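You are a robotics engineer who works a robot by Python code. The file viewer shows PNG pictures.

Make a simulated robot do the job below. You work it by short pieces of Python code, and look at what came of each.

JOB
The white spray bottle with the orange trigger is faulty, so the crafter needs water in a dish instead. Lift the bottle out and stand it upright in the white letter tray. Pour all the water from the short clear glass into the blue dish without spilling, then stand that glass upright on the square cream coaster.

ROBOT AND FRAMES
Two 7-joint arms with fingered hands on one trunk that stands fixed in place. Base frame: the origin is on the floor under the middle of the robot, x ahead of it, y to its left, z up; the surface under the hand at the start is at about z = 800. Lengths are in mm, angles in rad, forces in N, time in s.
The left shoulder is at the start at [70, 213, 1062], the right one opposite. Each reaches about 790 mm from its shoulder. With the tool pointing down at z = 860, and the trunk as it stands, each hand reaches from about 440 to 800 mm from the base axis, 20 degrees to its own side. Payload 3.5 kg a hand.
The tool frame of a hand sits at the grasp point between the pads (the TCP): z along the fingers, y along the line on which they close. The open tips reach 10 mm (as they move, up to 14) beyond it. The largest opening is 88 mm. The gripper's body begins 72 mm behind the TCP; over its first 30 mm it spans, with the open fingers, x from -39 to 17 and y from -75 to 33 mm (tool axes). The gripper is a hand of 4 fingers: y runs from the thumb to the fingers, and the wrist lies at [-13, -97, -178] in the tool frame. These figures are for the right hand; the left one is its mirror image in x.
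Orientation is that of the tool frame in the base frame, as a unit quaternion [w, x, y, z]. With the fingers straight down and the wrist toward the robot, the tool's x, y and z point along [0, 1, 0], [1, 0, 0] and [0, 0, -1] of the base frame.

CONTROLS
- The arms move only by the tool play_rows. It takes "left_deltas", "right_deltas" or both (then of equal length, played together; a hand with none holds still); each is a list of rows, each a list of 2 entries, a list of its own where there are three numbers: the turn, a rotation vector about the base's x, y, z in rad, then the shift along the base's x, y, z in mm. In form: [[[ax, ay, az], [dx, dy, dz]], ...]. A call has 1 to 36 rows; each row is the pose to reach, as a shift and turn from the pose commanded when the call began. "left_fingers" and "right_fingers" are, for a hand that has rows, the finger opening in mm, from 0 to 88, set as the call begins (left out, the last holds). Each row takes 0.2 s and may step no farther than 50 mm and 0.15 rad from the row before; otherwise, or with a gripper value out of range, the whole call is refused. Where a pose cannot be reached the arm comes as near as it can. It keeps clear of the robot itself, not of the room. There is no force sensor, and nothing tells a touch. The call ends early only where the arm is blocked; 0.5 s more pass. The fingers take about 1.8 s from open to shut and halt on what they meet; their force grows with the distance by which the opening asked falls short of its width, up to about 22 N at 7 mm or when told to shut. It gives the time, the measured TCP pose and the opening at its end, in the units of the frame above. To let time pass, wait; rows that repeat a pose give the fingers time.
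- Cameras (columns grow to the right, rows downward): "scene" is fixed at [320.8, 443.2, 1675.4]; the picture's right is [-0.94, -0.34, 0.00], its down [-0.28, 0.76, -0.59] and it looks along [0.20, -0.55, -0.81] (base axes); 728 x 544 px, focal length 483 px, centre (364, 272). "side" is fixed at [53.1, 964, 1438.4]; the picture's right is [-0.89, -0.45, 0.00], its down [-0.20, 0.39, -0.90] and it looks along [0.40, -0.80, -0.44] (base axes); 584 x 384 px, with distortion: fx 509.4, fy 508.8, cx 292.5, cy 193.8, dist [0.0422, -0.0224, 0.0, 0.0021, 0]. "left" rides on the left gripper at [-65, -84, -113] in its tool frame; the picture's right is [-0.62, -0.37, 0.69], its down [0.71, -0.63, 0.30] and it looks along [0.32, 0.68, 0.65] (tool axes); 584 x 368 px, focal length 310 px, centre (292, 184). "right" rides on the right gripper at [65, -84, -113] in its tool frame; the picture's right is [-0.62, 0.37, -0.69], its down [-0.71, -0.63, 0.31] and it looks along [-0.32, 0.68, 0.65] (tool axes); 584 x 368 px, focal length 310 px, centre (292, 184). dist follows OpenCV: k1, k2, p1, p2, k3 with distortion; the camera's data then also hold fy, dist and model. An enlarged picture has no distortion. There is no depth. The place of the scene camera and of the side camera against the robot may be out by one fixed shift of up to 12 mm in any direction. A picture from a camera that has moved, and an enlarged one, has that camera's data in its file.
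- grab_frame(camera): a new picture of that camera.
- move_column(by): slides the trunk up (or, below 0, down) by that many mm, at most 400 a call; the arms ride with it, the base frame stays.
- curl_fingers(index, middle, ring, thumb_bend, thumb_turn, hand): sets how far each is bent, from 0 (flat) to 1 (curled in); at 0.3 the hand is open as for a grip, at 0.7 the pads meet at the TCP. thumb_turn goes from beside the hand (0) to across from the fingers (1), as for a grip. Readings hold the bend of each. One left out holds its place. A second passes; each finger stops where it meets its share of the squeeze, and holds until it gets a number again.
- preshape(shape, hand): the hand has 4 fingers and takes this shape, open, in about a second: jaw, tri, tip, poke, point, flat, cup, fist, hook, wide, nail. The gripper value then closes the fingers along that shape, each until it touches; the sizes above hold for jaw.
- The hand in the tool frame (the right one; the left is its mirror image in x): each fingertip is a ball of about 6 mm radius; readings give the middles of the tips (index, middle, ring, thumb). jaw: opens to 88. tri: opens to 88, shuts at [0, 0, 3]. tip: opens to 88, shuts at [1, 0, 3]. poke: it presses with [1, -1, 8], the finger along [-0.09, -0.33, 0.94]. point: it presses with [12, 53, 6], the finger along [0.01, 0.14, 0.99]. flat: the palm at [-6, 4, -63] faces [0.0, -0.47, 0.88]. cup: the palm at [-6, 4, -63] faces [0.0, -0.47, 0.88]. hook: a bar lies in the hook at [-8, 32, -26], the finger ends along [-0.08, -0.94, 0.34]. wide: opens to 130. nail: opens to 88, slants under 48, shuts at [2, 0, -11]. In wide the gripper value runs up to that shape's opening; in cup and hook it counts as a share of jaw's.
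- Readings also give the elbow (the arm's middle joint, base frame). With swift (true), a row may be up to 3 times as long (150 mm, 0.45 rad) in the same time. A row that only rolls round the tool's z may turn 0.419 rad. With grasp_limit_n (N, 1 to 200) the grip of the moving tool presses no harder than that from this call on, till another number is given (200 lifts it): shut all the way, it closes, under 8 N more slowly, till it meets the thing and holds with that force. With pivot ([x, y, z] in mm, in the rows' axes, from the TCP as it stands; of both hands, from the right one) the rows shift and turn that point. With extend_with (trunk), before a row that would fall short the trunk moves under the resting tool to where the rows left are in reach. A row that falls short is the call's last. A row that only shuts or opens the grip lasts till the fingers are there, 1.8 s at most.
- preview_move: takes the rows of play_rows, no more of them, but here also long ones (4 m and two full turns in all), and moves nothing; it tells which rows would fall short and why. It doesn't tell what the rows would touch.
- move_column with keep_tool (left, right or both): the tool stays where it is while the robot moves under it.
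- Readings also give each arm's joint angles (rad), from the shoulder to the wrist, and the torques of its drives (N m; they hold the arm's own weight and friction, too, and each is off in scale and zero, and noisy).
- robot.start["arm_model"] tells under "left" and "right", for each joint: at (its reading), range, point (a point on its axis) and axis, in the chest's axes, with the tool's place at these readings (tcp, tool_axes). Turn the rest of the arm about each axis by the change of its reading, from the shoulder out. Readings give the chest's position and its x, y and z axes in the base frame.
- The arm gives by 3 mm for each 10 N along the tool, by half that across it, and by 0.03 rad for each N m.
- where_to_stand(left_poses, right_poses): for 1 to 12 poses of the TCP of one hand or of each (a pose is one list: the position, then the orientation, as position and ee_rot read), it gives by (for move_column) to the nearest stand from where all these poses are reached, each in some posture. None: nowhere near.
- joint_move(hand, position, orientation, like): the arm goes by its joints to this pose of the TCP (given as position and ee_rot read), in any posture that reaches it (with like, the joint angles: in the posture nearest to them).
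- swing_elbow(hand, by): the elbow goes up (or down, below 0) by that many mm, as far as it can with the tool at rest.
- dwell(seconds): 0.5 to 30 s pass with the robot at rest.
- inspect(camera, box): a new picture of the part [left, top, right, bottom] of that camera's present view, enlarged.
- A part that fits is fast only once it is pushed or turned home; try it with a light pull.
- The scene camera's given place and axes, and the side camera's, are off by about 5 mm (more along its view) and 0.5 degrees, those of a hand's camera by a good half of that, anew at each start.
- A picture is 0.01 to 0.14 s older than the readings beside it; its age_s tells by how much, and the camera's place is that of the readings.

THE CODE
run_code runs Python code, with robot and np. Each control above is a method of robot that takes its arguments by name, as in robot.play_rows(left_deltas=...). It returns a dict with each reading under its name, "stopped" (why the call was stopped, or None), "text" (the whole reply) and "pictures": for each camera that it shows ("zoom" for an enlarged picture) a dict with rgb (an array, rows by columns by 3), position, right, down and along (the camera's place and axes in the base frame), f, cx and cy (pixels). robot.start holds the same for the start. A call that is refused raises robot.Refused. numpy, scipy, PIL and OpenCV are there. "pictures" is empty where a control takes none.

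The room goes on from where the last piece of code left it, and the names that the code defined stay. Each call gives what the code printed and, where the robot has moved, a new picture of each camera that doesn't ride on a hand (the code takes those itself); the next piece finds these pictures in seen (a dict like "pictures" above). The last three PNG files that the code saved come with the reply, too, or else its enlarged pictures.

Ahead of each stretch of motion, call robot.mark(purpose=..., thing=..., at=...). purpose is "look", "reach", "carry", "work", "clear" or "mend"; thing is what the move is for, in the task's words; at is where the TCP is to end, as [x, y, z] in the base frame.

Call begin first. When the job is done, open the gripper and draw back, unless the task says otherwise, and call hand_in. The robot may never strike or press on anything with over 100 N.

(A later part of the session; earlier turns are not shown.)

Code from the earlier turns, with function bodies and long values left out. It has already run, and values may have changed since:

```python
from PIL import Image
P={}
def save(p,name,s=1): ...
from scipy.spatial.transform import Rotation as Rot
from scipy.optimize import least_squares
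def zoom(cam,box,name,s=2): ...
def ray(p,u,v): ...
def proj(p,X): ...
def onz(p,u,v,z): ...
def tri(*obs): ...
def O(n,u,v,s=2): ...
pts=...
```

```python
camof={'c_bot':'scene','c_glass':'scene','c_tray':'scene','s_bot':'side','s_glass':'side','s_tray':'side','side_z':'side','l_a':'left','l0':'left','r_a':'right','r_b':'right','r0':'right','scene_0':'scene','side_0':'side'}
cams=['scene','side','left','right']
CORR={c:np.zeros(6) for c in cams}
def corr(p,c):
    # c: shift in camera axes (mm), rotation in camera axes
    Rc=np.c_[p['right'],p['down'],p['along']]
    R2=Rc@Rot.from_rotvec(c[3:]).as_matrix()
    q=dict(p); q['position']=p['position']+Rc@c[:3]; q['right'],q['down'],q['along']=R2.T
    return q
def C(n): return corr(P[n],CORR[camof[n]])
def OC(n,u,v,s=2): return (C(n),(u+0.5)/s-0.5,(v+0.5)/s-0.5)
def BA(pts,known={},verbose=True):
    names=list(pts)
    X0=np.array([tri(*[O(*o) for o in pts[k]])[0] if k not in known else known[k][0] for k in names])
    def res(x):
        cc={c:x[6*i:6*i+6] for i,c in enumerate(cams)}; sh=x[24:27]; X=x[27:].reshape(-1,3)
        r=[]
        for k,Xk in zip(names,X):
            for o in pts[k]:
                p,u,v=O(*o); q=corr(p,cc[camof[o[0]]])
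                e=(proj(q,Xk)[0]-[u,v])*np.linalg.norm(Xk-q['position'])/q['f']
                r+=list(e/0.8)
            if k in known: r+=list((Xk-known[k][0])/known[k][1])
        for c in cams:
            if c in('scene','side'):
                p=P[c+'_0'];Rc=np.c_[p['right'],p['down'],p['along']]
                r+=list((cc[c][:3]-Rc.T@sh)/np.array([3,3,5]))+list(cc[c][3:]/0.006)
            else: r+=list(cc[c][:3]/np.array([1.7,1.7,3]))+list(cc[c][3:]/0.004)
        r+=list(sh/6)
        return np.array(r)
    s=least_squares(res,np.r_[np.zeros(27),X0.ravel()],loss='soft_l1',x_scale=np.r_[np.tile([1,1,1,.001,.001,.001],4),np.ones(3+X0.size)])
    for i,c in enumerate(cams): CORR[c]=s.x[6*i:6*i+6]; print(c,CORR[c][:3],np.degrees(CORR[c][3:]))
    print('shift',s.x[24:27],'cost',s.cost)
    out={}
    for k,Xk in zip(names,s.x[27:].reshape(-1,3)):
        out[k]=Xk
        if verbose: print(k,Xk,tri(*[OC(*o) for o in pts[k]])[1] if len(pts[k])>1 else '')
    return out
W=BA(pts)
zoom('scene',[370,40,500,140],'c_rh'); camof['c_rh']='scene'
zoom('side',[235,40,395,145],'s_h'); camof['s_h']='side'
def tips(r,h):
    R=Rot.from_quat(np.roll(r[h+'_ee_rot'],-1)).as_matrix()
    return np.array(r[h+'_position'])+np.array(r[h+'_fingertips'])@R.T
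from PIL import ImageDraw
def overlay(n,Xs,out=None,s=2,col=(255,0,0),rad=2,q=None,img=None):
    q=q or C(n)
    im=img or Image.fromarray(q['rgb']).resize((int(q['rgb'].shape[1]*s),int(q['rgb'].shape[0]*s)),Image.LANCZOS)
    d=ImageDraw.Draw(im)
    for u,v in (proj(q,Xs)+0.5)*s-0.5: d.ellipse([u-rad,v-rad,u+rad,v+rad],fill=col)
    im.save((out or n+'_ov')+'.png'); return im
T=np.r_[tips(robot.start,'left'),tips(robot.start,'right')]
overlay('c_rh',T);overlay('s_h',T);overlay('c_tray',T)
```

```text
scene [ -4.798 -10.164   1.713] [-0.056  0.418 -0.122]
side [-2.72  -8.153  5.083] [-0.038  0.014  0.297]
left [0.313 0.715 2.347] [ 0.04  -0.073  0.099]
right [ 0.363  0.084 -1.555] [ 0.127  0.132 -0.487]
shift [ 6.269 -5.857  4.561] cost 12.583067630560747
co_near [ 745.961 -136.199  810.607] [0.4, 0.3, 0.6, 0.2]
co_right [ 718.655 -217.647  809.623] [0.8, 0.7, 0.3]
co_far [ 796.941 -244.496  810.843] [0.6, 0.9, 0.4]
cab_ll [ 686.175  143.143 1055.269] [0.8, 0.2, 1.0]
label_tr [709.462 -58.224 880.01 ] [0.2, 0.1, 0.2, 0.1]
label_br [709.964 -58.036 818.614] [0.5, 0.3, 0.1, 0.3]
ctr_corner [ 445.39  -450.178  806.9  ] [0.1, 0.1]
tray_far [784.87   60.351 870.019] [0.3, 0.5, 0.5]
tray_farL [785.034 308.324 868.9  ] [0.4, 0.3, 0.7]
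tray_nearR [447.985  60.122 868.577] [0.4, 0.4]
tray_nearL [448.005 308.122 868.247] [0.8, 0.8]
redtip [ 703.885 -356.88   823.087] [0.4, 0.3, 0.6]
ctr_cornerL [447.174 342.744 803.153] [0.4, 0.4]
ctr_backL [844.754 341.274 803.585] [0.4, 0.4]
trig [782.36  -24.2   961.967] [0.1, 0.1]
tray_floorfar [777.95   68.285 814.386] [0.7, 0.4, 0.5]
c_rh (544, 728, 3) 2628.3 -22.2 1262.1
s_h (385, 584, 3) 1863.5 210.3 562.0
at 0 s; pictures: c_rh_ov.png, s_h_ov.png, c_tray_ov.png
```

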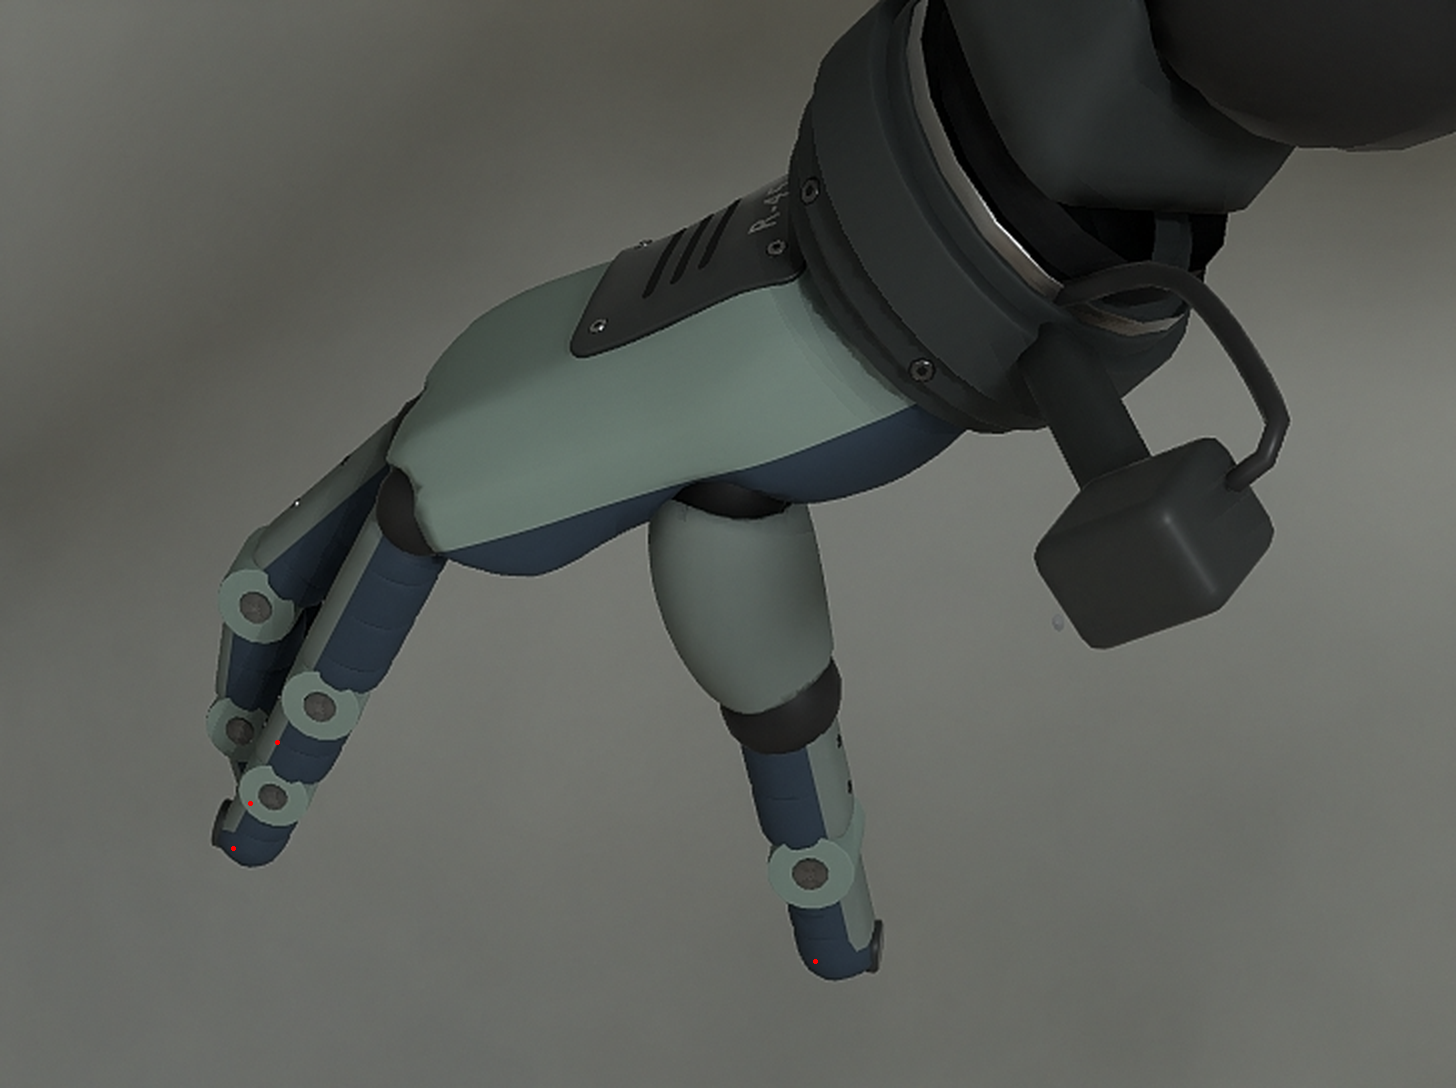

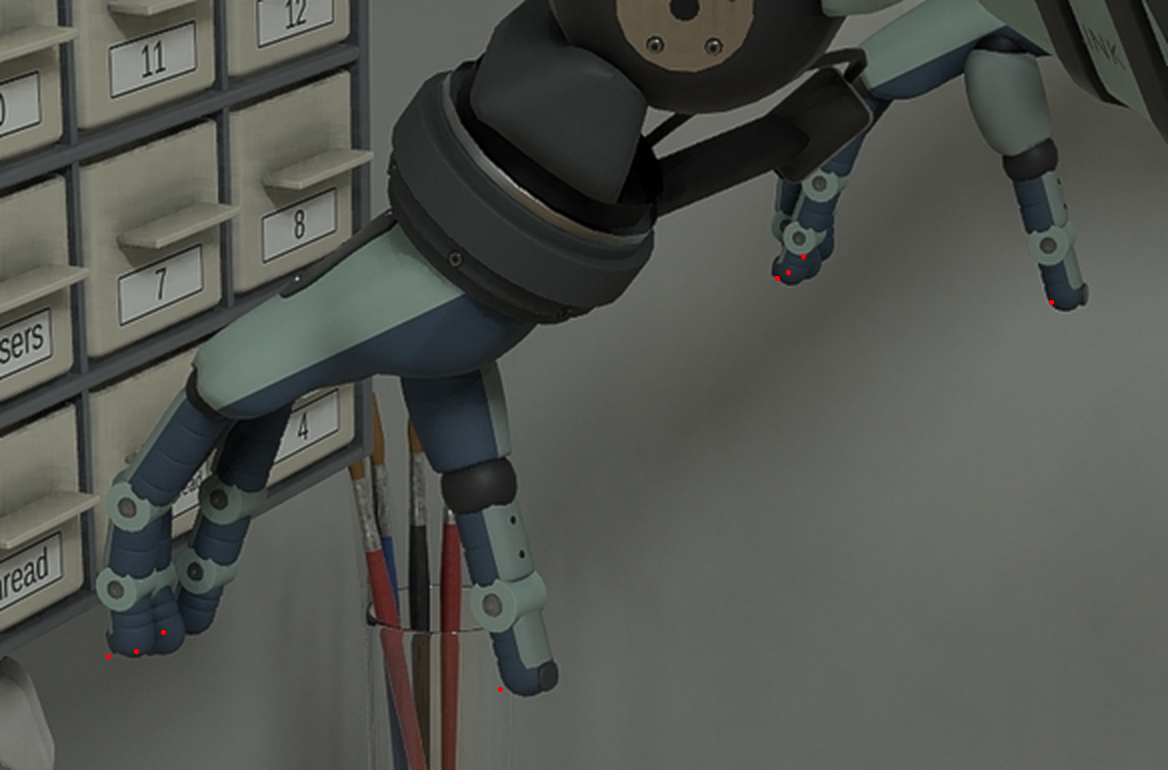

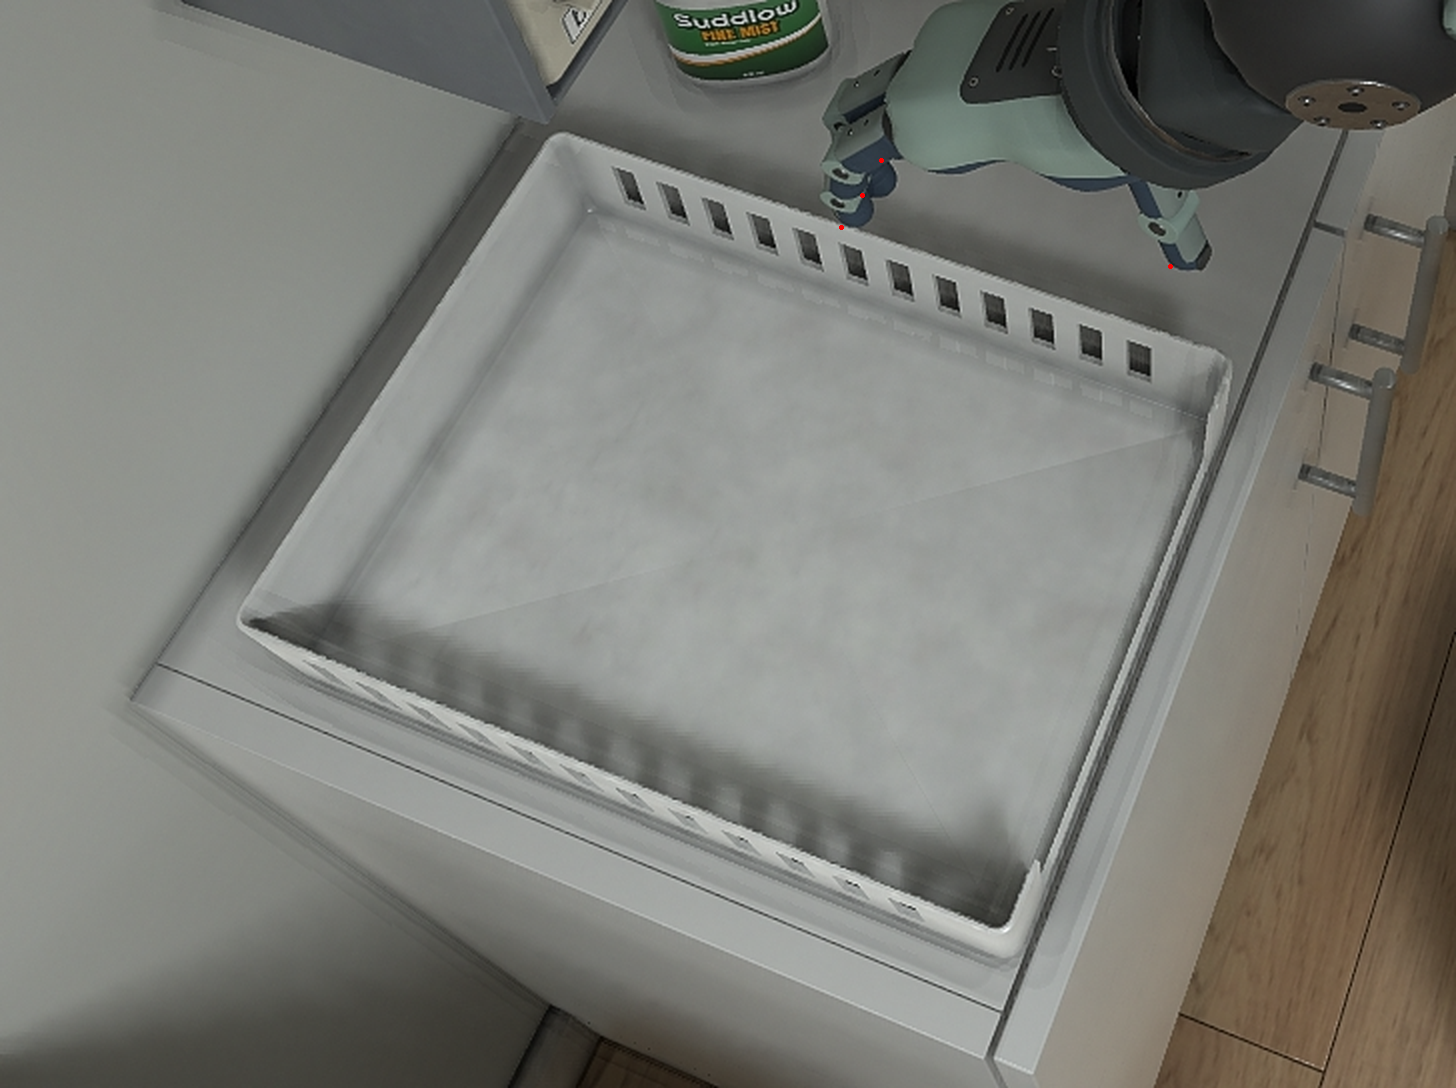

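```python
pts2=dict(pts)
pts2.update({
'rth':[('c_rh',836,950),('s_h',1066,291)],
'rin':[('c_rh',252,836),('s_h',791,266),('r0',606,351)],
'lth':[('s_h',526,670),('c_tray',1187,250)],
'lri':[('s_h',133,632),('l0',505,405)],
'lmi':[('s_h',162,628),('l0',543,379)],
'lin':[('s_h',198,611),('l0',570,343),('c_tray',879,181)],
'rmi':[('r0',630,383)],'rri':[('r0',665,410)],
})
known={'lin':(T[0],1.2),'lmi':(T[1],1.2),'lri':(T[2],1.2),'lth':(T[3],1.2),'rin':(T[4],1.2),'rmi':(T[5],1.2),'rri':(T[6],1.2),'rth':(T[7],1.2)}
W=BA(pts2,known)
for k in known: print(k,W[k]-known[k][0])
overlay('l0',T[:4]);overlay('s_h',T);overlay('r0',T[4:])
```

```text
scene [-8.834 -6.253 -2.137] [-0.042  0.432 -0.191]
side [-9.694 -3.936 -1.532] [-0.131  0.108  0.095]
left [-0.234  3.165  7.186] [ 0.072 -0.008  0.058]
right [-0.258  0.762  0.525] [ 0.081  0.189 -0.501]
shift [8.858 1.007 3.805] cost 40.09453108232342
co_near [ 752.471 -136.423  801.346] [0.5, 0.4, 0.6, 0.2]
co_right [ 725.138 -219.177  800.052] [0.8, 0.6, 0.3]
co_far [ 804.549 -246.51   800.977] [0.6, 0.7, 0.3]
cab_ll [ 691.912  146.817 1049.108] [0.7, 0.3, 0.8]
label_tr [715.349 -57.127 871.895] [0.4, 0.2, 0.2, 0.2]
label_br [715.763 -57.044 809.769] [0.4, 0.2, 0.1, 0.3]
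ctr_corner [ 448.8   -453.063  799.107] [0.1, 0.1]
tray_far [791.453  62.816 861.674] [0.4, 0.3, 0.5]
tray_farL [790.997 313.456 860.953] [0.6, 0.1, 0.7]
tray_nearR [451.05   62.892 861.853] [0.0, 0.0]
tray_nearL [450.696 313.218 861.804] [1.2, 1.2]
redtip [ 710.713 -360.97   813.051] [0.3, 0.6, 0.8]
ctr_cornerL [449.757 348.137 796.218] [0.1, 0.1]
ctr_backL [851.34  346.608 794.647] [0.7, 0.7]
trig [789.596 -22.793 954.274] [0.3, 0.3]
tray_floorfar [784.252  70.773 805.566] [0.6, 0.4, 0.6]
rth [ 435.623 -280.463 1132.292] [0.3, 0.3]
rin [ 535.278 -276.167 1131.529] [0.3, 0.1, 0.2]
lth [ 436.298  158.002 1131.595] [0.3, 0.3]
lri [ 537.167  181.417 1133.32 ] [0.2, 0.2]
lmi [ 536.523  167.653 1129.896] [0.4, 0.4]
lin [ 536.442  154.284 1130.563] [5.4, 4.4, 7.8]
rmi [ 536.145 -289.975 1130.361] 
rri [ 536.378 -303.575 1133.82 ] 
lin [-0.058 -0.216 -0.237]
lmi [-0.377 -0.147  0.396]
lri [ 0.367 -0.183  0.92 ]
lth [-0.502 -0.798 -0.005]
rin [ 0.583  0.033 -0.133]
rmi [-0.047  0.225 -0.196]
rri [0.378 0.225 0.262]
rth [-0.174  0.137 -0.249]
at 0 s; pictures: l0_ov.png, s_h_ov.png, r0_ov.png
```

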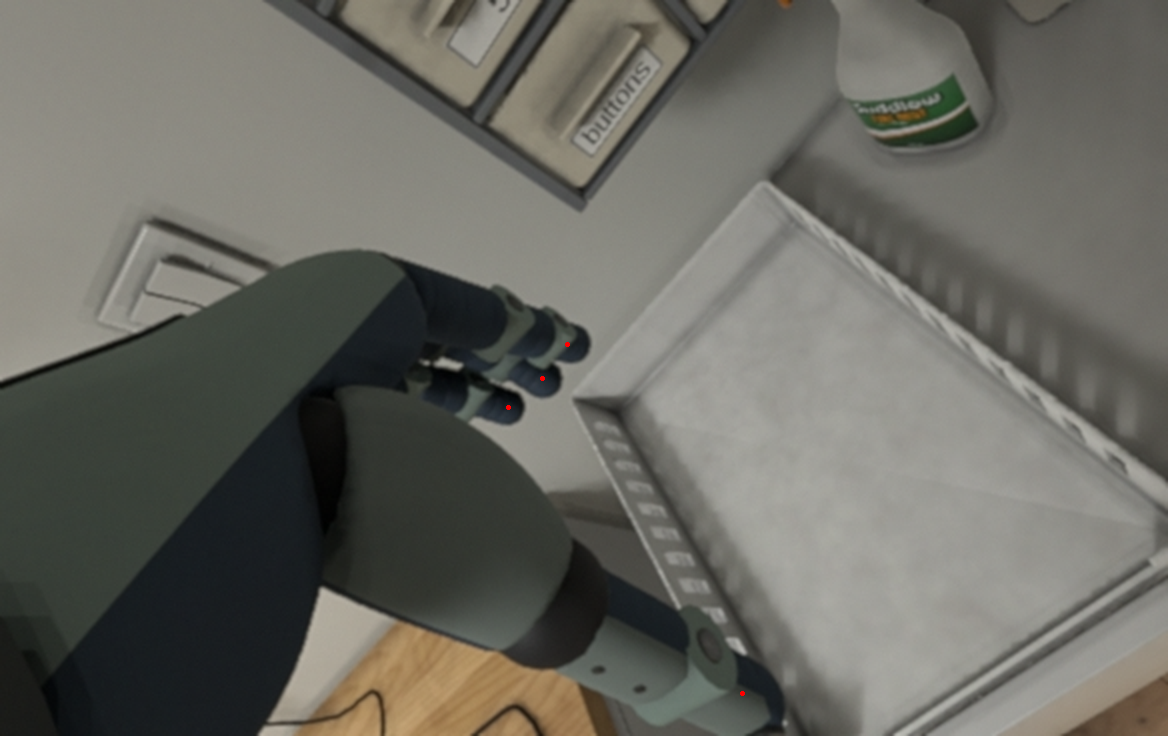

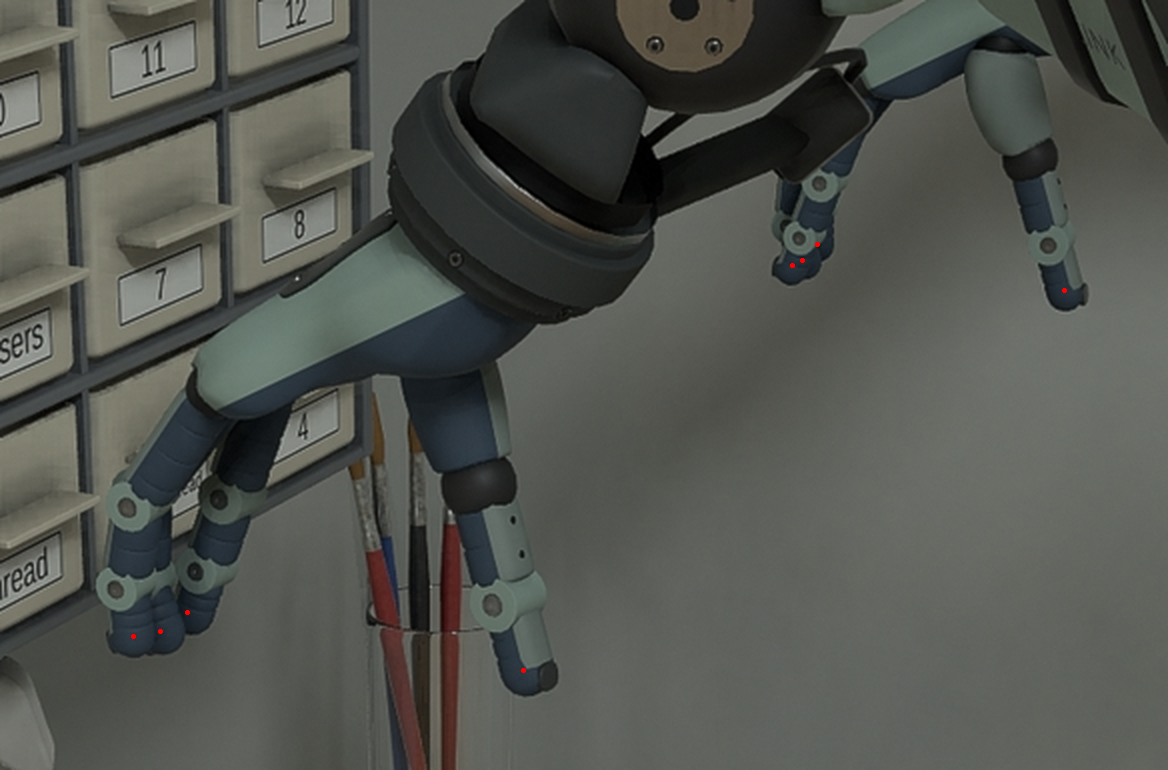

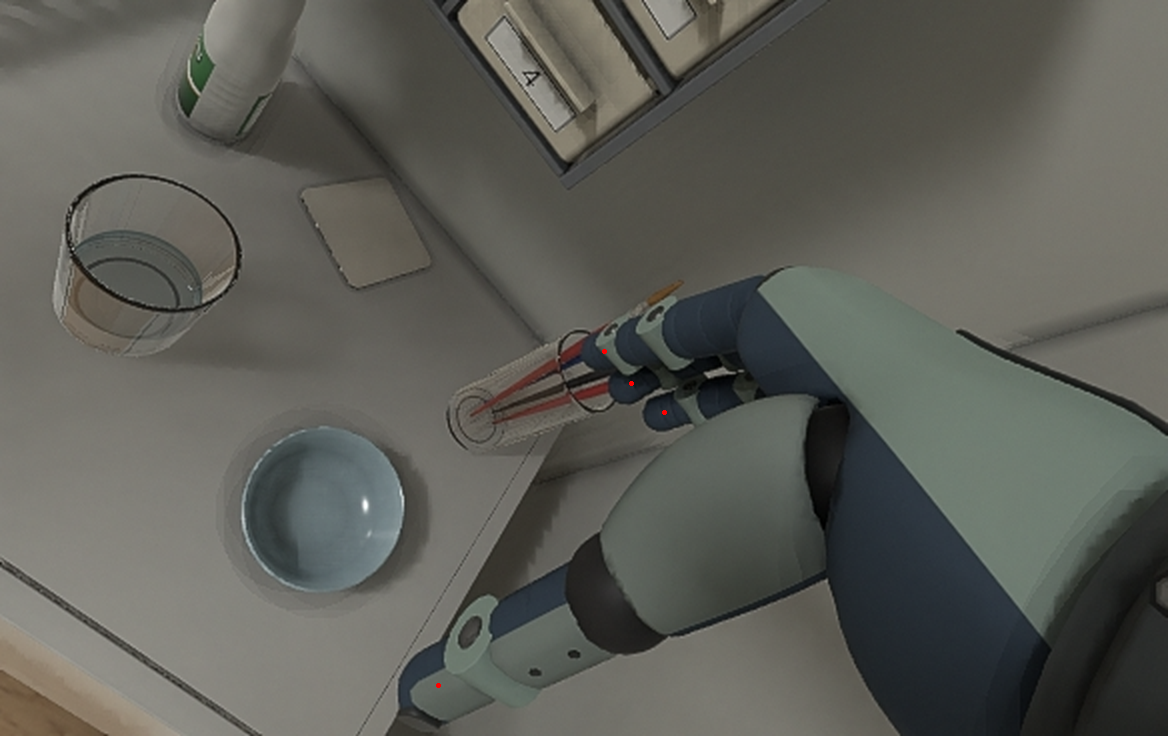

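```python
pts2['lin']=[('s_h',198,611),('l0',570,343)]
W=BA(pts2,known,verbose=False)
for k in pts: print(k,W[k])
def fitcirc(obs,x0,fixz=None):
    def res(x):
        r=[]
        z=x[2] if fixz is None else fixz
        for n,L in obs.items():
            for u,v in L:
                X=onz(*OC(n,u,v),z); o,d=ray(*OC(n,u,v))
                e=X[:2]-x[:2]; nn=e/np.linalg.norm(e)
                tvec=np.array([-nn[1],nn[0],0]); m=np.cross(tvec,d); m/=np.linalg.norm(m)
                r.append((np.linalg.norm(e)-x[3])*abs(m[:2]@nn))
        return np.array(r)
    s=least_squares(res,x0); return s.x,np.round(s.fun,1)
def circ(x,n=40): 
    a=np.linspace(0,2*np.pi,n,endpoint=False); return np.c_[x[0]+x[3]*np.cos(a),x[1]+x[3]*np.sin(a),np.full(n,x[2])]
gl,e=fitcirc({'r_a':[(250,321),(444,475),(320,575),(121,420),(160,510),(380,366),(160,348),(410,541)],
 's_glass':[(163,402),(420,400),(292,348),(292,454)],
 'c_glass':[(443,738),(600,605),(560,853),(755,700),(490,640)]},[580,-150,890,40]); print('glass rim',gl,e)
di,e=fitcirc({'r_b':[(197,485),(570,475),(385,292),(378,673)],
 's_glass':[(422,378),(734,382),(578,314),(578,443)],
 'c_glass':[(730,425),(1108,428),(915,288),(918,567)]},[570,-320,835,50]); print('dish rim',di,e)
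gb,e=fitcirc({'r_a':[(98,545),(230,656),(140,625),(300,640)],'s_glass':[(290,716),(180,672),(402,668),(220,702),(360,704)]},[580,-150,800,35]); print('glass base',gb,e)
gw,e=fitcirc({'r_a':[(225,424),(372,530),(320,457),(150,447)],'s_glass':[(292,519),(183,568),(403,568),(292,617)],'c_glass':[(610,761)]},[580,-150,830,35]); print('water',gw,e)
tb,e=fitcirc({'c_glass':[(500,309),(404,250),(598,245)],'s_glass':[(167,325),(329,325),(230,352)],'r_b':[(668,265),(730,352)]},[710,-360,800,28]); print('tall base',tb,e)
tt,e=fitcirc({'r_b':[(924,130),(975,69),(1010,258),(950,215)],'s_h':[(367,610),(440,631),(410,586)]},[710,-360,960,28]); print('tall top',tt,e)
print('cab_rr',onz(*OC('r_a',1046,348),1049))
overlay('s_glass',np.r_[circ(gl),circ(di),circ(gb),circ(gw),circ(tb)],rad=1);overlay('r_a',np.r_[circ(gl),circ(di),circ(gb),circ(gw)],rad=1)
```

```text
scene [-10.412  -4.709  -3.465] [ 0.023  0.51  -0.182]
side [-10.529  -3.758  -3.26 ] [-0.139  0.135  0.097]
left [0.083 2.874 6.964] [ 0.021 -0.066  0.065]
right [-0.26   0.697  0.402] [ 0.059  0.199 -0.498]
shift [9.394 2.693 4.086] cost 19.059798192768636
co_near [ 752.897 -136.388  800.794]
co_right [ 725.438 -219.31   799.55 ]
co_far [ 804.955 -246.738  800.48 ]
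cab_ll [ 692.539  147.195 1048.733]
label_tr [715.739 -57.035 871.444]
label_br [716.152 -56.943 809.233]
ctr_corner [ 448.657 -454.04   798.389]
tray_far [791.994  63.091 861.178]
tray_farL [791.5   314.191 860.572]
tray_nearR [451.056  63.646 861.685]
tray_nearL [450.881 314.3   861.672]
redtip [ 710.939 -361.359  812.608]
ctr_cornerL [449.941 349.125 795.916]
ctr_backL [851.863 347.296 794.204]
trig [790.165 -22.791 953.868]
tray_floorfar [784.722  71.092 805.054]
glass rim [ 589.231 -136.628  890.894   39.72 ] [-0.1 -0.4  0.5 -0.   0.7 -0.3 -0.5 -1.1 -0.1 -0.1 -0.   0.   0.1  0.7  0.3 -0.4  1.1]
dish rim [ 564.408 -312.819  833.927   53.777] [-0.  -0.2  0.4 -0.3 -0.3  0.1  0.   0.8 -0.1  0.1  0.5 -0.4]
glass base [ 588.987 -136.253  799.375   34.854] [-0.6 -0.  -0.  -0.5  0.2  0.4  0.8 -0.3  0. ]
water [ 588.58  -137.185  833.278   34.626] [ 0.6 -0.1 -0.3 -0.3 -0.2 -0.1 -0.   0.1  0.3]
tall base [ 718.562 -370.497  802.46    30.295] [ 0.5 -0.3 -0.3  0.2 -0.2 -0.5 -0.   0.5]
tall top [ 717.749 -369.319  950.215   32.225] [ 0.3 -0.6 -0.2  0.2  0.5 -0.6  0.1]
cab_rr [ 692.389 -250.54  1049.   ]
at 0 s; pictures: s_glass_ov.png, r_a_ov.png
```

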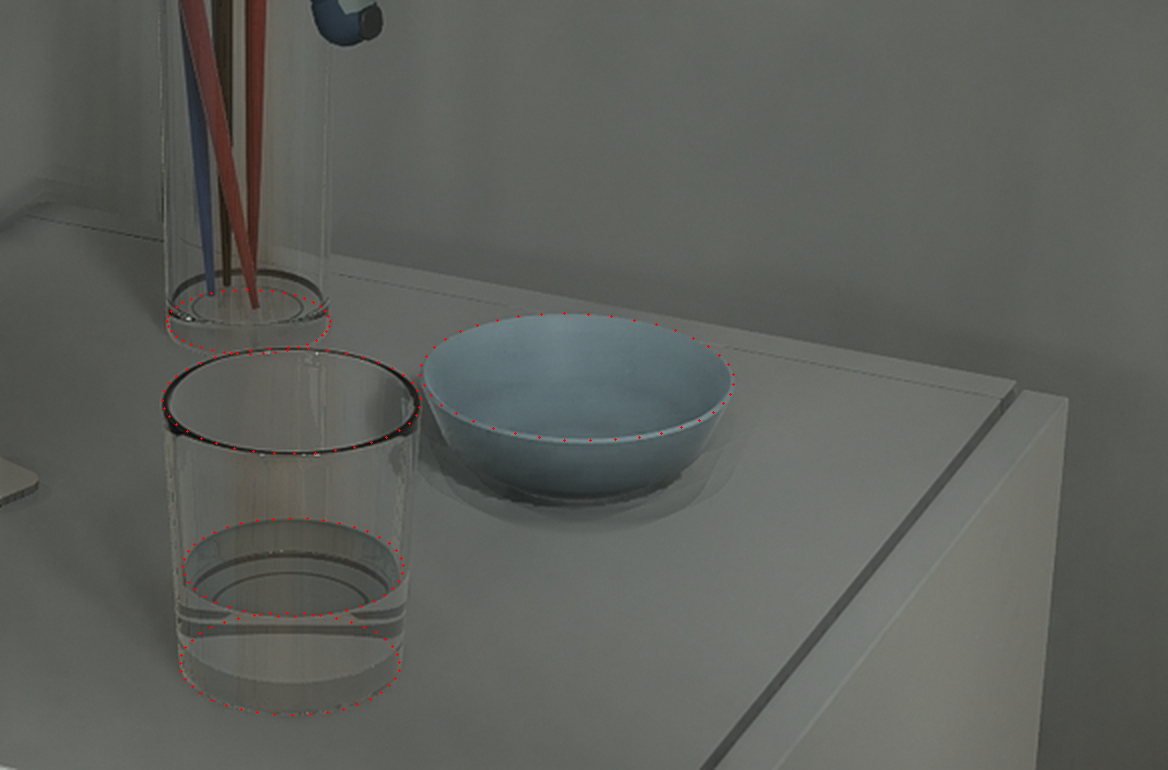

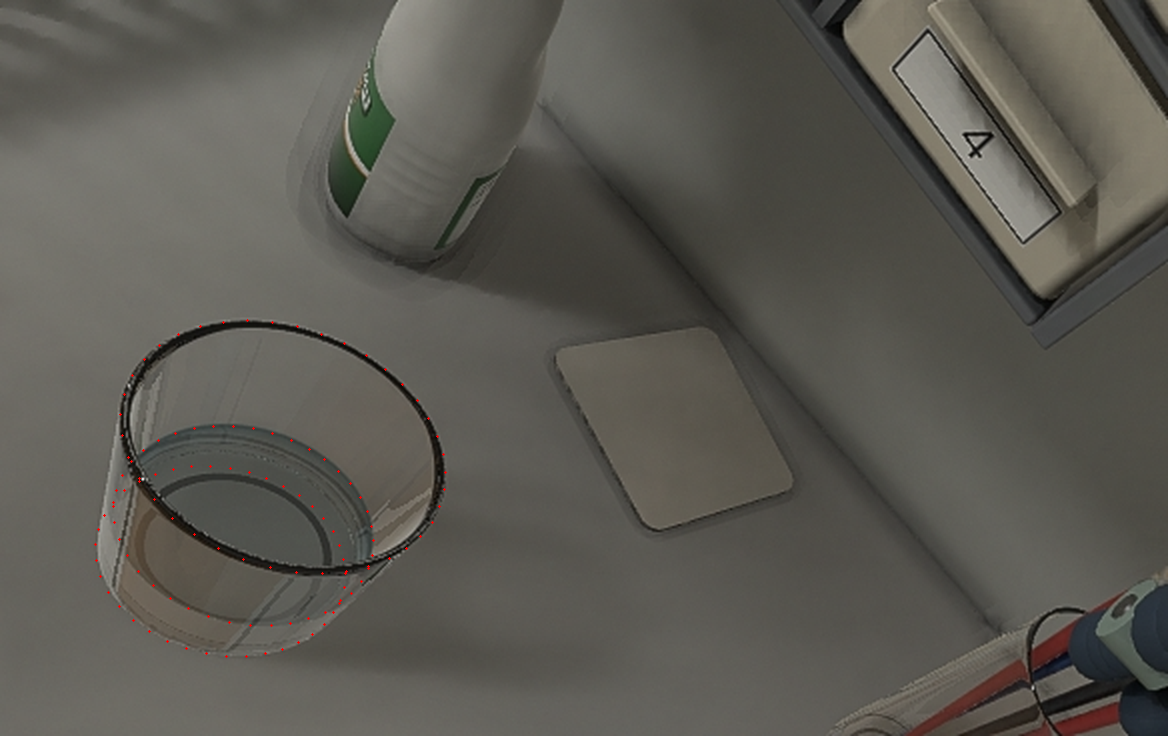

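```python
L=[]
for n,z,uv in [('c_bot',871.4,[(472,722),(500,737),(560,747),(640,741),(720,722),(780,698),(817,672)]),
 ('l_a',871.4,[(328,256),(370,264),(440,259),(520,240),(580,211),(609,189)]),
 ('s_bot',871.4,[(385,514),(430,523),(500,526),(570,520),(615,507)]),
 ('c_bot',809.2,[(545,886),(600,899),(680,897),(760,880),(820,855),(854,829)]),
 ('r_a',871.4,[(395,120),(378,85),(373,60),(502,170),(476,180)]),
 ('r_a',809.2,[(347,218),(333,195),(436,250),(455,241)]),
 ]:
    for u,v in uv:
        X=onz(*OC(n,u,v),z); L.append(X); print(n,X)
L=np.array(L)
import matplotlib; matplotlib.use('Agg'); import matplotlib.pyplot as plt
plt.figure(figsize=(8,8)); plt.plot(L[:,0],L[:,1],'.'); plt.plot(790.2,-22.8,'o')
def rayline(n,u,v,**k):
    o,d=ray(*OC(n,u,v)); a=onz(*OC(n,u,v),790); b=onz(*OC(n,u,v),1100); plt.plot([a[0],b[0]],[a[1],b[1]],**k)
for n,u,v in [('s_bot',381,490),('s_bot',623,485),('s_bot',628,670),('s_bot',445,280),('s_bot',530,280),('s_bot',433,205),('s_bot',534,205),('s_bot',603,185),('l_a',303,195),('l_a',712,265),('l_a',640,100),('l_a',314,40),('r_a',327,180),('r_a',520,140),('r_a',470,228),('c_bot',462,690),('c_bot',820,610),('c_bot',645,445),('c_bot',735,335)]:
    rayline(n,u,v,lw=0.6,color={'s':'r','l':'g','r':'b','c':'k'}[n[0]])
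plt.axis('equal');plt.xlim(680,830);plt.ylim(-120,30);plt.grid();plt.savefig('bot.png')
```

```text
c_bot [783.086 -17.26  871.4  ]
c_bot [775.052 -15.738 871.4  ]
c_bot [760.939 -17.992 871.4  ]
c_bot [744.737 -25.81  871.4  ]
c_bot [730.188 -36.93  871.4  ]
c_bot [720.47  -47.809 871.4  ]
c_bot [715.88  -57.454 871.4  ]
l_a [773.676 -14.977 871.4  ]
l_a [759.443 -17.921 871.4  ]
l_a [741.537 -26.5   871.4  ]
l_a [725.527 -38.437 871.4  ]
l_a [717.488 -49.952 871.4  ]
l_a [715.479 -57.006 871.4  ]
s_bot [782.786 -17.142 871.4  ]
s_bot [765.103 -17.995 871.4  ]
s_bot [742.601 -26.545 871.4  ]
s_bot [723.922 -41.083 871.4  ]
s_bot [715.646 -56.708 871.4  ]
c_bot [777.584 -15.924 809.2  ]
c_bot [763.501 -17.162 809.2  ]
c_bot [745.906 -24.306 809.2  ]
c_bot [730.267 -35.339 809.2  ]
c_bot [720.076 -46.863 809.2  ]
c_bot [715.807 -56.566 809.2  ]
r_a [715.968 -56.94  871.4  ]
r_a [721.101 -44.479 871.4  ]
r_a [727.235 -36.305 871.4  ]
r_a [737.977 -85.735 871.4  ]
r_a [725.111 -85.22  871.4  ]
r_a [716.292 -57.082 809.2  ]
r_a [719.078 -47.664 809.2  ]
r_a [737.14  -81.143 809.2  ]
r_a [747.531 -81.245 809.2  ]
Traceback (most recent call last):
  File "code9", line 13, in <module>
    import matplotlib; matplotlib.use('Agg'); import matplotlib.pyplot as plt
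    ^^^^^^^^^^^^^^^^^
ModuleNotFoundError: No module named 'matplotlib'
at 0 s; pictures: none, as the robot has not moved
```

```python
def sup(x,z,n=80,sc=(1,1)):
    t=np.linspace(0,2*np.pi,n,endpoint=False); e=2/x[5]
    a=x[2]*sc[0]*np.sign(np.cos(t))*np.abs(np.cos(t))**e; b=x[3]*sc[1]*np.sign(np.sin(t))*np.abs(np.sin(t))**e
    c,s=np.cos(x[4]),np.sin(x[4]); return np.c_[x[0]+c*a-s*b,x[1]+s*a+c*b,np.full(n,z)]
sil=[('s_bot',381,490),('s_bot',623,500),('s_bot',628,660),('l_a',712,265),('l_a',660,140),('r_a',520,140),('r_a',480,212),('c_bot',462,690),('c_bot',840,700)]
def res(x):
    c,s=np.cos(x[4]),np.sin(x[4]); d=L[:,:2]-x[:2]; a=d@[c,s]; b=d@[-s,c]
    rho=(np.abs(a/x[2])**x[5]+np.abs(b/x[3])**x[5])**(1/x[5]); r=list((rho-1)/rho*np.hypot(a,b)*0.7)
    S=sup(x,0,400)[:,:2]
    for o in sil:
        oo,dd=ray(*OC(*o)); n=np.array([-dd[1],dd[0]]);n/=np.linalg.norm(n); v=(S-oo[:2])@n
        r.append(v.max() if abs(v.max())<abs(v.min()) else v.min())
    return np.array(r)
s=least_squares(res,[757,-50,46,28,0.6,2.3],loss='soft_l1'); bx=s.x; print(bx,np.degrees(bx[4]),np.round(s.fun,1))
def onplane(n,u,v,p0,nn):
    o,d=ray(*OC(n,u,v)); return o+d*((p0-o)@nn)/(d@nn)
nn=np.array([-np.sin(bx[4]),np.cos(bx[4]),0]); ax=np.array([np.cos(bx[4]),np.sin(bx[4]),0]); p0=np.array([bx[0],bx[1],0])
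for u,v in [(381,490),(623,485),(400,425),(600,425),(446,325),(533,325),(445,270),(529,265),(436,255),(535,250),(433,203),(534,200),(448,180),(515,180),(588,207),(603,180),(572,92),(550,78),(360,280),(342,215),(400,162)]:
    X=onplane('s_bot',u,v,p0,nn); print((u,v),round((X-p0)@ax,1),round(X[2],1))
X=np.r_[sup(bx,871.4),sup(bx,809.2)]
overlay('s_bot',X,rad=1);overlay('l_a',X,rad=1);overlay('r_a',X,rad=1)
```

```text
[756.321 -49.066  41.083  26.043   0.539   2.719] 30.904009561786587 [ 0.6 -0.2 -0.3 -0.1 -1.1 -1.2  0.4  0.3  0.2  0.6  0.4  0.2  0.7  0.5 -1.3  0.2 -0.2  0.6  0.  -0.3  0.4 -0.2 -0.5  0.4  0.3 -0.2  0.7  2.3  4.8  0.1 -0.1
 -1.1 -0.4  0.3  0.2 -0.7 -1.1 -0.3 -0.4  1.1  0.2 -0.3]
(381, 490) 41.1 874.1
(623, 485) -41.5 872.9
(400, 425) 33.0 898.2
(600, 425) -34.6 895.8
(446, 325) 15.3 934.4
(533, 325) -13.8 933.4
(445, 270) 14.4 954.2
(529, 265) -13.6 955.1
(436, 255) 17.1 959.7
(535, 250) -15.8 960.5
(433, 203) 16.9 978.2
(534, 200) -16.4 978.2
(448, 180) 11.5 986.1
(515, 180) -10.5 985.5
(588, 207) -34.2 975.2
(603, 180) -39.5 984.6
(572, 92) -30.8 1015.6
(550, 78) -23.8 1020.6
(360, 280) 42.8 951.5
(342, 215) 47.1 974.8
(400, 162) 26.8 992.9
at 0 s; pictures: s_bot_ov.png, l_a_ov.png, r_a_ov.png
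```

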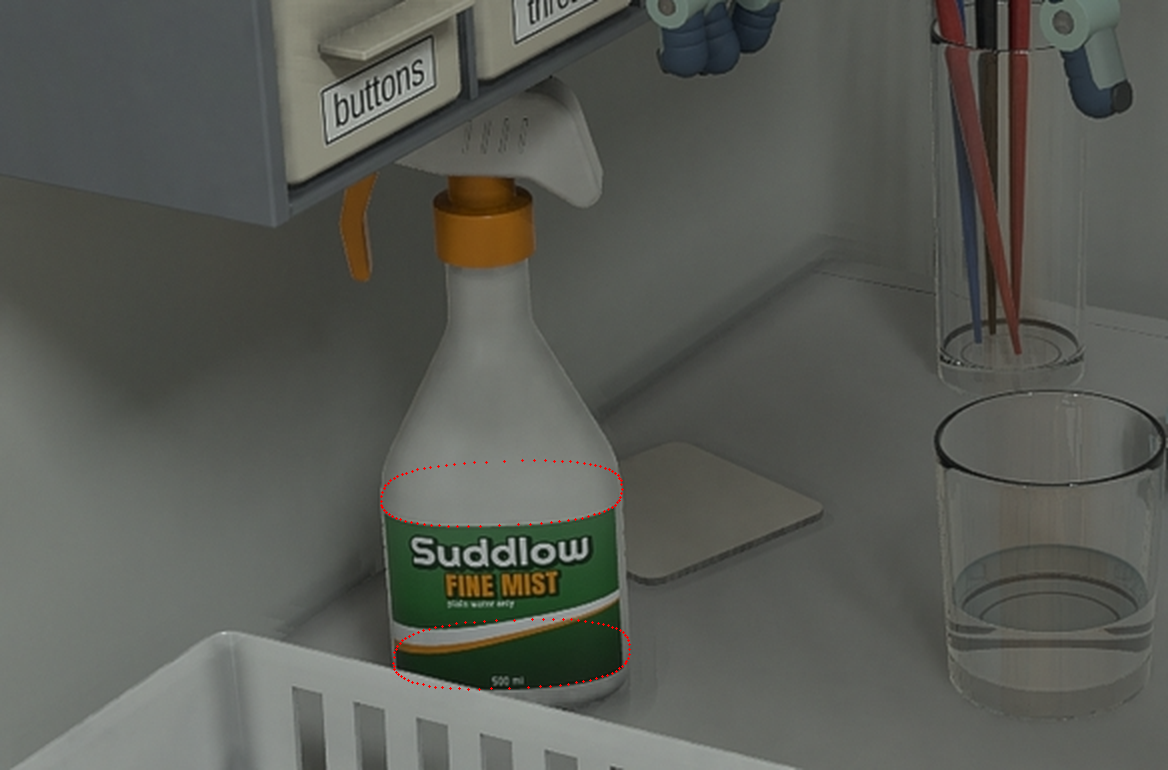

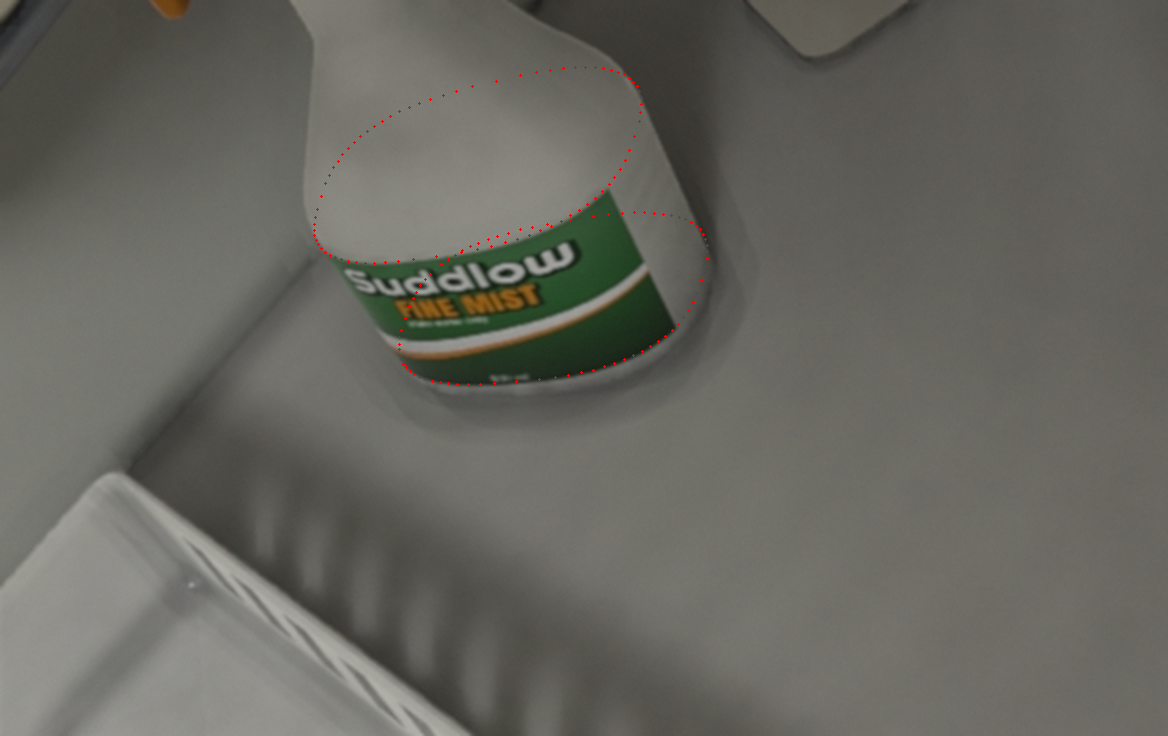

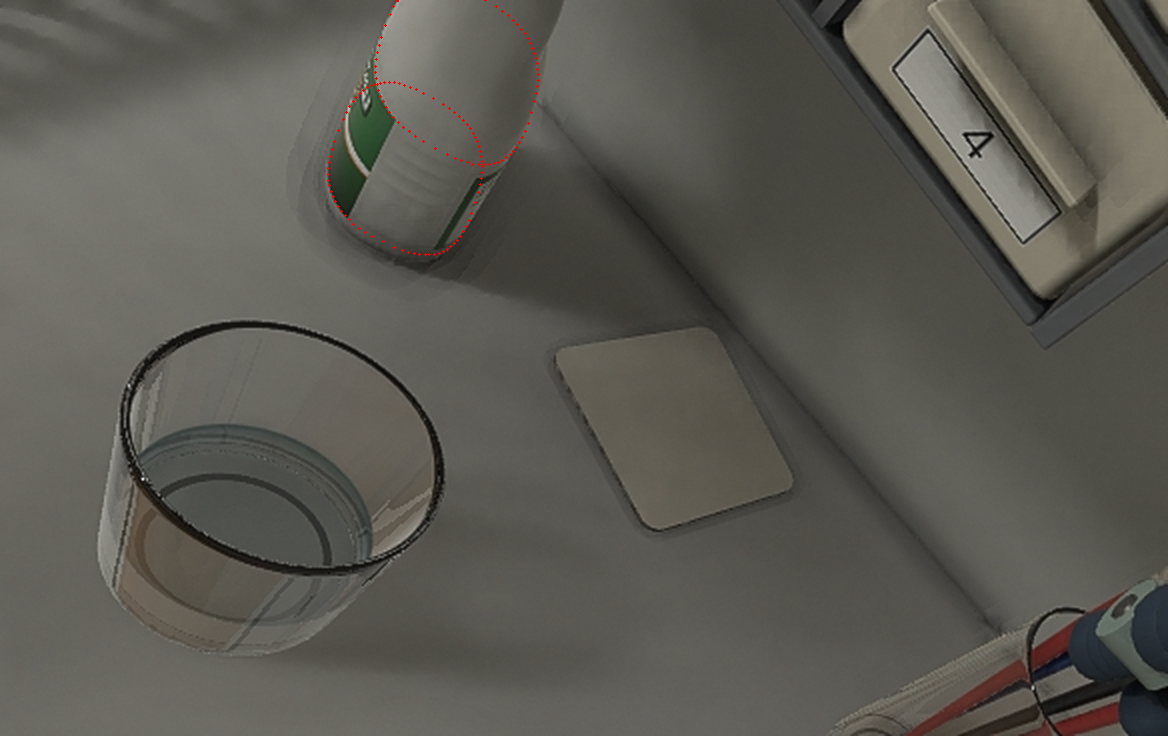

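```python
AM=robot.start['arm_model']
def q2R(q): return Rot.from_quat(np.roll(q,-1)).as_matrix()
def R2q(R): 
    q=np.roll(Rot.from_matrix(R).as_quat(),1); return q if q[0]>=0 else -q
def fk(h,q,chest=np.array([1.7,-0.3,1062.4])):
    m=AM[h]; R=np.eye(3); t=np.zeros(3); pts_=[]
    for i in range(7):
        p=np.array(m['point'][i]); pts_.append(R@p+t+chest)
        Ri=Rot.from_rotvec(np.array(m['axis'][i])/np.linalg.norm(m['axis'][i])*(q[i]-m['at'][i])).as_matrix()
        t=t+R@(p-Ri@p); R=R@Ri
    return R@np.array(m['tcp'])+t+chest, R@np.array(m['tool_axes']).T, np.array(pts_)
def side(h,yaw,pitch):
    y,p=np.radians(yaw),np.radians(pitch)
    z=np.array([np.cos(y)*np.cos(p),np.sin(y)*np.cos(p),-np.sin(p)])
    yy=np.array([np.sin(y),-np.cos(y),0])*(1 if h=='right' else -1)
    return np.c_[np.cross(yy,z),yy,z]
def ik(h,p,R,q0,w=0.5,chest=np.array([1.7,-0.3,1062.4])):
    lo,hi=np.array(AM[h]['range']).T
    def res(q):
        a,b,_=fk(h,q,chest); return np.r_[a-p,200*Rot.from_matrix(b@R.T).as_rotvec(),w*(q-q0)]
    s=least_squares(res,np.clip(q0,lo+1e-3,hi-1e-3),bounds=(lo,hi)); return s.x,np.linalg.norm(s.fun[:6])
print('wall',onz(C('scene_0'),450,334,0),onz(C('scene_0'),480,341,0))
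print('handle',tri(OC('c_bot',335,752),OC('s_bot',362,55)),tri(OC('c_bot',503,507),OC('s_bot',474,3)))
rng=np.random.default_rng(0)
for h,p,yaw,pit in [('right',[756,-49,960],31,10),('left',[756,-49,960],-15,10),('right',[600,160,965],60,10),('right',[589,-136,858],30,20),('right',[779,-191,862],30,20)]:
    R=side(h,yaw,pit); lo,hi=np.array(AM[h]['range']).T
    print(h,p,yaw,robot.where_to_stand(**{h+'_poses':[list(p)+list(R2q(R))]})['text'])
    sols=[]
    for i in range(10):
        q,e=ik(h,np.array(p,float),R,lo+(hi-lo)*rng.random(7) if i else np.array(AM[h]['at']),w=0.05)
        if e<1: sols.append((q,fk(h,q)[2][3]))
    for q,el in sorted(sols,key=lambda s:s[1][2]): print('   ',np.round(q,2),np.round(el))
```

```text
wall [ 312.257 -536.051    0.   ] [ 194.769 -546.648    0.   ]
handle (array([ 677.116,  122.565, 1093.2  ]), [0.3, 0.3]) (array([ 677.511,   66.057, 1091.617]), [0.2, 0.2])
right [756, -49, 960] 31 by: -100.0
    [ 0.86 -0.1   2.57  1.15 -0.61  0.66 -1.58] [ 307. -169.  891.]
    [ 0.89 -0.03  2.46  1.15 -0.6   0.71 -1.46] [ 312. -185.  895.]
    [ 1.02  0.14  2.14  1.17 -0.52  0.86 -1.06] [ 330. -229.  922.]
    [ 1.11  0.21  1.97  1.19 -0.43  0.93 -0.82] [ 338. -248.  943.]
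    [ 1.42  0.3   1.52  1.22 -0.04  1.03 -0.07] [ 356. -273. 1018.]
    [1.69 0.21 1.14 1.2  0.35 0.97 0.61] [ 362. -249. 1087.]
left [756, -49, 960] -15 by: None
    [ 1.32 -0.4   1.69  0.33 -0.37  1.08 -0.43] [ 323.   71. 1003.]
    [ 1.32 -0.4   1.69  0.33 -0.37  1.08 -0.43] [ 323.   71. 1003.]
    [ 1.45 -0.35  1.49  0.43  0.22  1.15  0.2 ] [ 335.   86. 1029.]
    [ 1.45 -0.35  1.48  0.43  0.22  1.15  0.2 ] [ 335.   86. 1029.]
    [ 1.47 -0.38  1.44  0.37  0.33  1.11  0.32] [ 331.   77. 1034.]
    [ 1.48 -0.4   1.41  0.33  0.37  1.08  0.37] [ 328.   72. 1035.]
    [ 1.48 -0.4   1.41  0.33  0.37  1.08  0.37] [ 328.   72. 1035.]
right [600, 160, 965] 60 by: 0.0
    [ 0.74 -0.09  2.19  1.57 -0.45  0.85 -1.41] [ 280. -162.  860.]
    [ 0.89  0.01  2.02  1.57 -0.43  0.91 -1.14] [ 307. -191.  887.]
    [ 1.15  0.13  1.73  1.58 -0.3   1.   -0.66] [ 342. -223.  948.]
    [ 1.52  0.14  1.37  1.59 -0.01  1.04  0.04] [ 365. -227. 1044.]
    [1.75 0.07 1.16 1.58 0.19 1.03 0.5 ] [ 363. -206. 1104.]
    [1.79 0.04 1.11 1.58 0.23 1.02 0.6 ] [ 360. -199. 1116.]
    [1.82 0.02 1.08 1.58 0.25 1.01 0.65] [ 359. -194. 1123.]
    [ 2.21 -0.4   0.6   1.57  0.46  0.84  1.58] [ 296.  -82. 1202.]
right [589, -136, 858] 30 by: 0.0
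    [ 0.53  0.47  2.11  1.93 -1.12  1.01 -1.68] [ 222. -325.  835.]
    [ 0.58  0.51  2.04  1.93 -1.14  1.03 -1.64] [ 230. -333.  845.]
    [ 0.63  0.54  1.97  1.93 -1.16  1.06 -1.59] [ 237. -340.  854.]
    [ 1.52  0.69  0.96  1.98 -0.58  1.39 -0.26] [ 311. -381. 1034.]
    [ 1.58  0.69  0.96  2.   -0.28  1.39  0.03] [ 312. -382. 1049.]
    [1.63 0.67 1.01 2.   0.17 1.39 0.43] [ 316. -376. 1062.]
    [1.71 0.5  1.02 1.95 1.   1.35 1.28] [ 340. -331. 1086.]
    [1.79 0.36 0.89 1.93 1.19 1.28 1.61] [ 350. -296. 1107.]
right [779, -191, 862] 30 by: -100.0
    [ 0.88 -0.4  -2.49  1.07 -0.16  0.4  -2.56] [ 298. -114.  903.]
    [ 1.02  0.43  2.07  1.07 -0.14  0.7  -0.71] [ 314. -313.  928.]
    [1.59 0.41 0.97 1.07 0.14 0.7  0.45] [ 350. -307. 1052.]
    [1.79 0.13 0.36 1.06 0.24 0.6  1.15] [ 362. -240. 1100.]
    [1.8  0.09 0.29 1.06 0.25 0.58 1.23] [ 363. -230. 1102.]
    [ 1.81 -0.12 -0.07  1.06  0.25  0.51  1.65] [ 361. -179. 1104.]
    [1.81 0.04 0.2  1.06 0.25 0.56 1.34] [ 363. -217. 1105.]
at 0 s; pictures: scene, side
```

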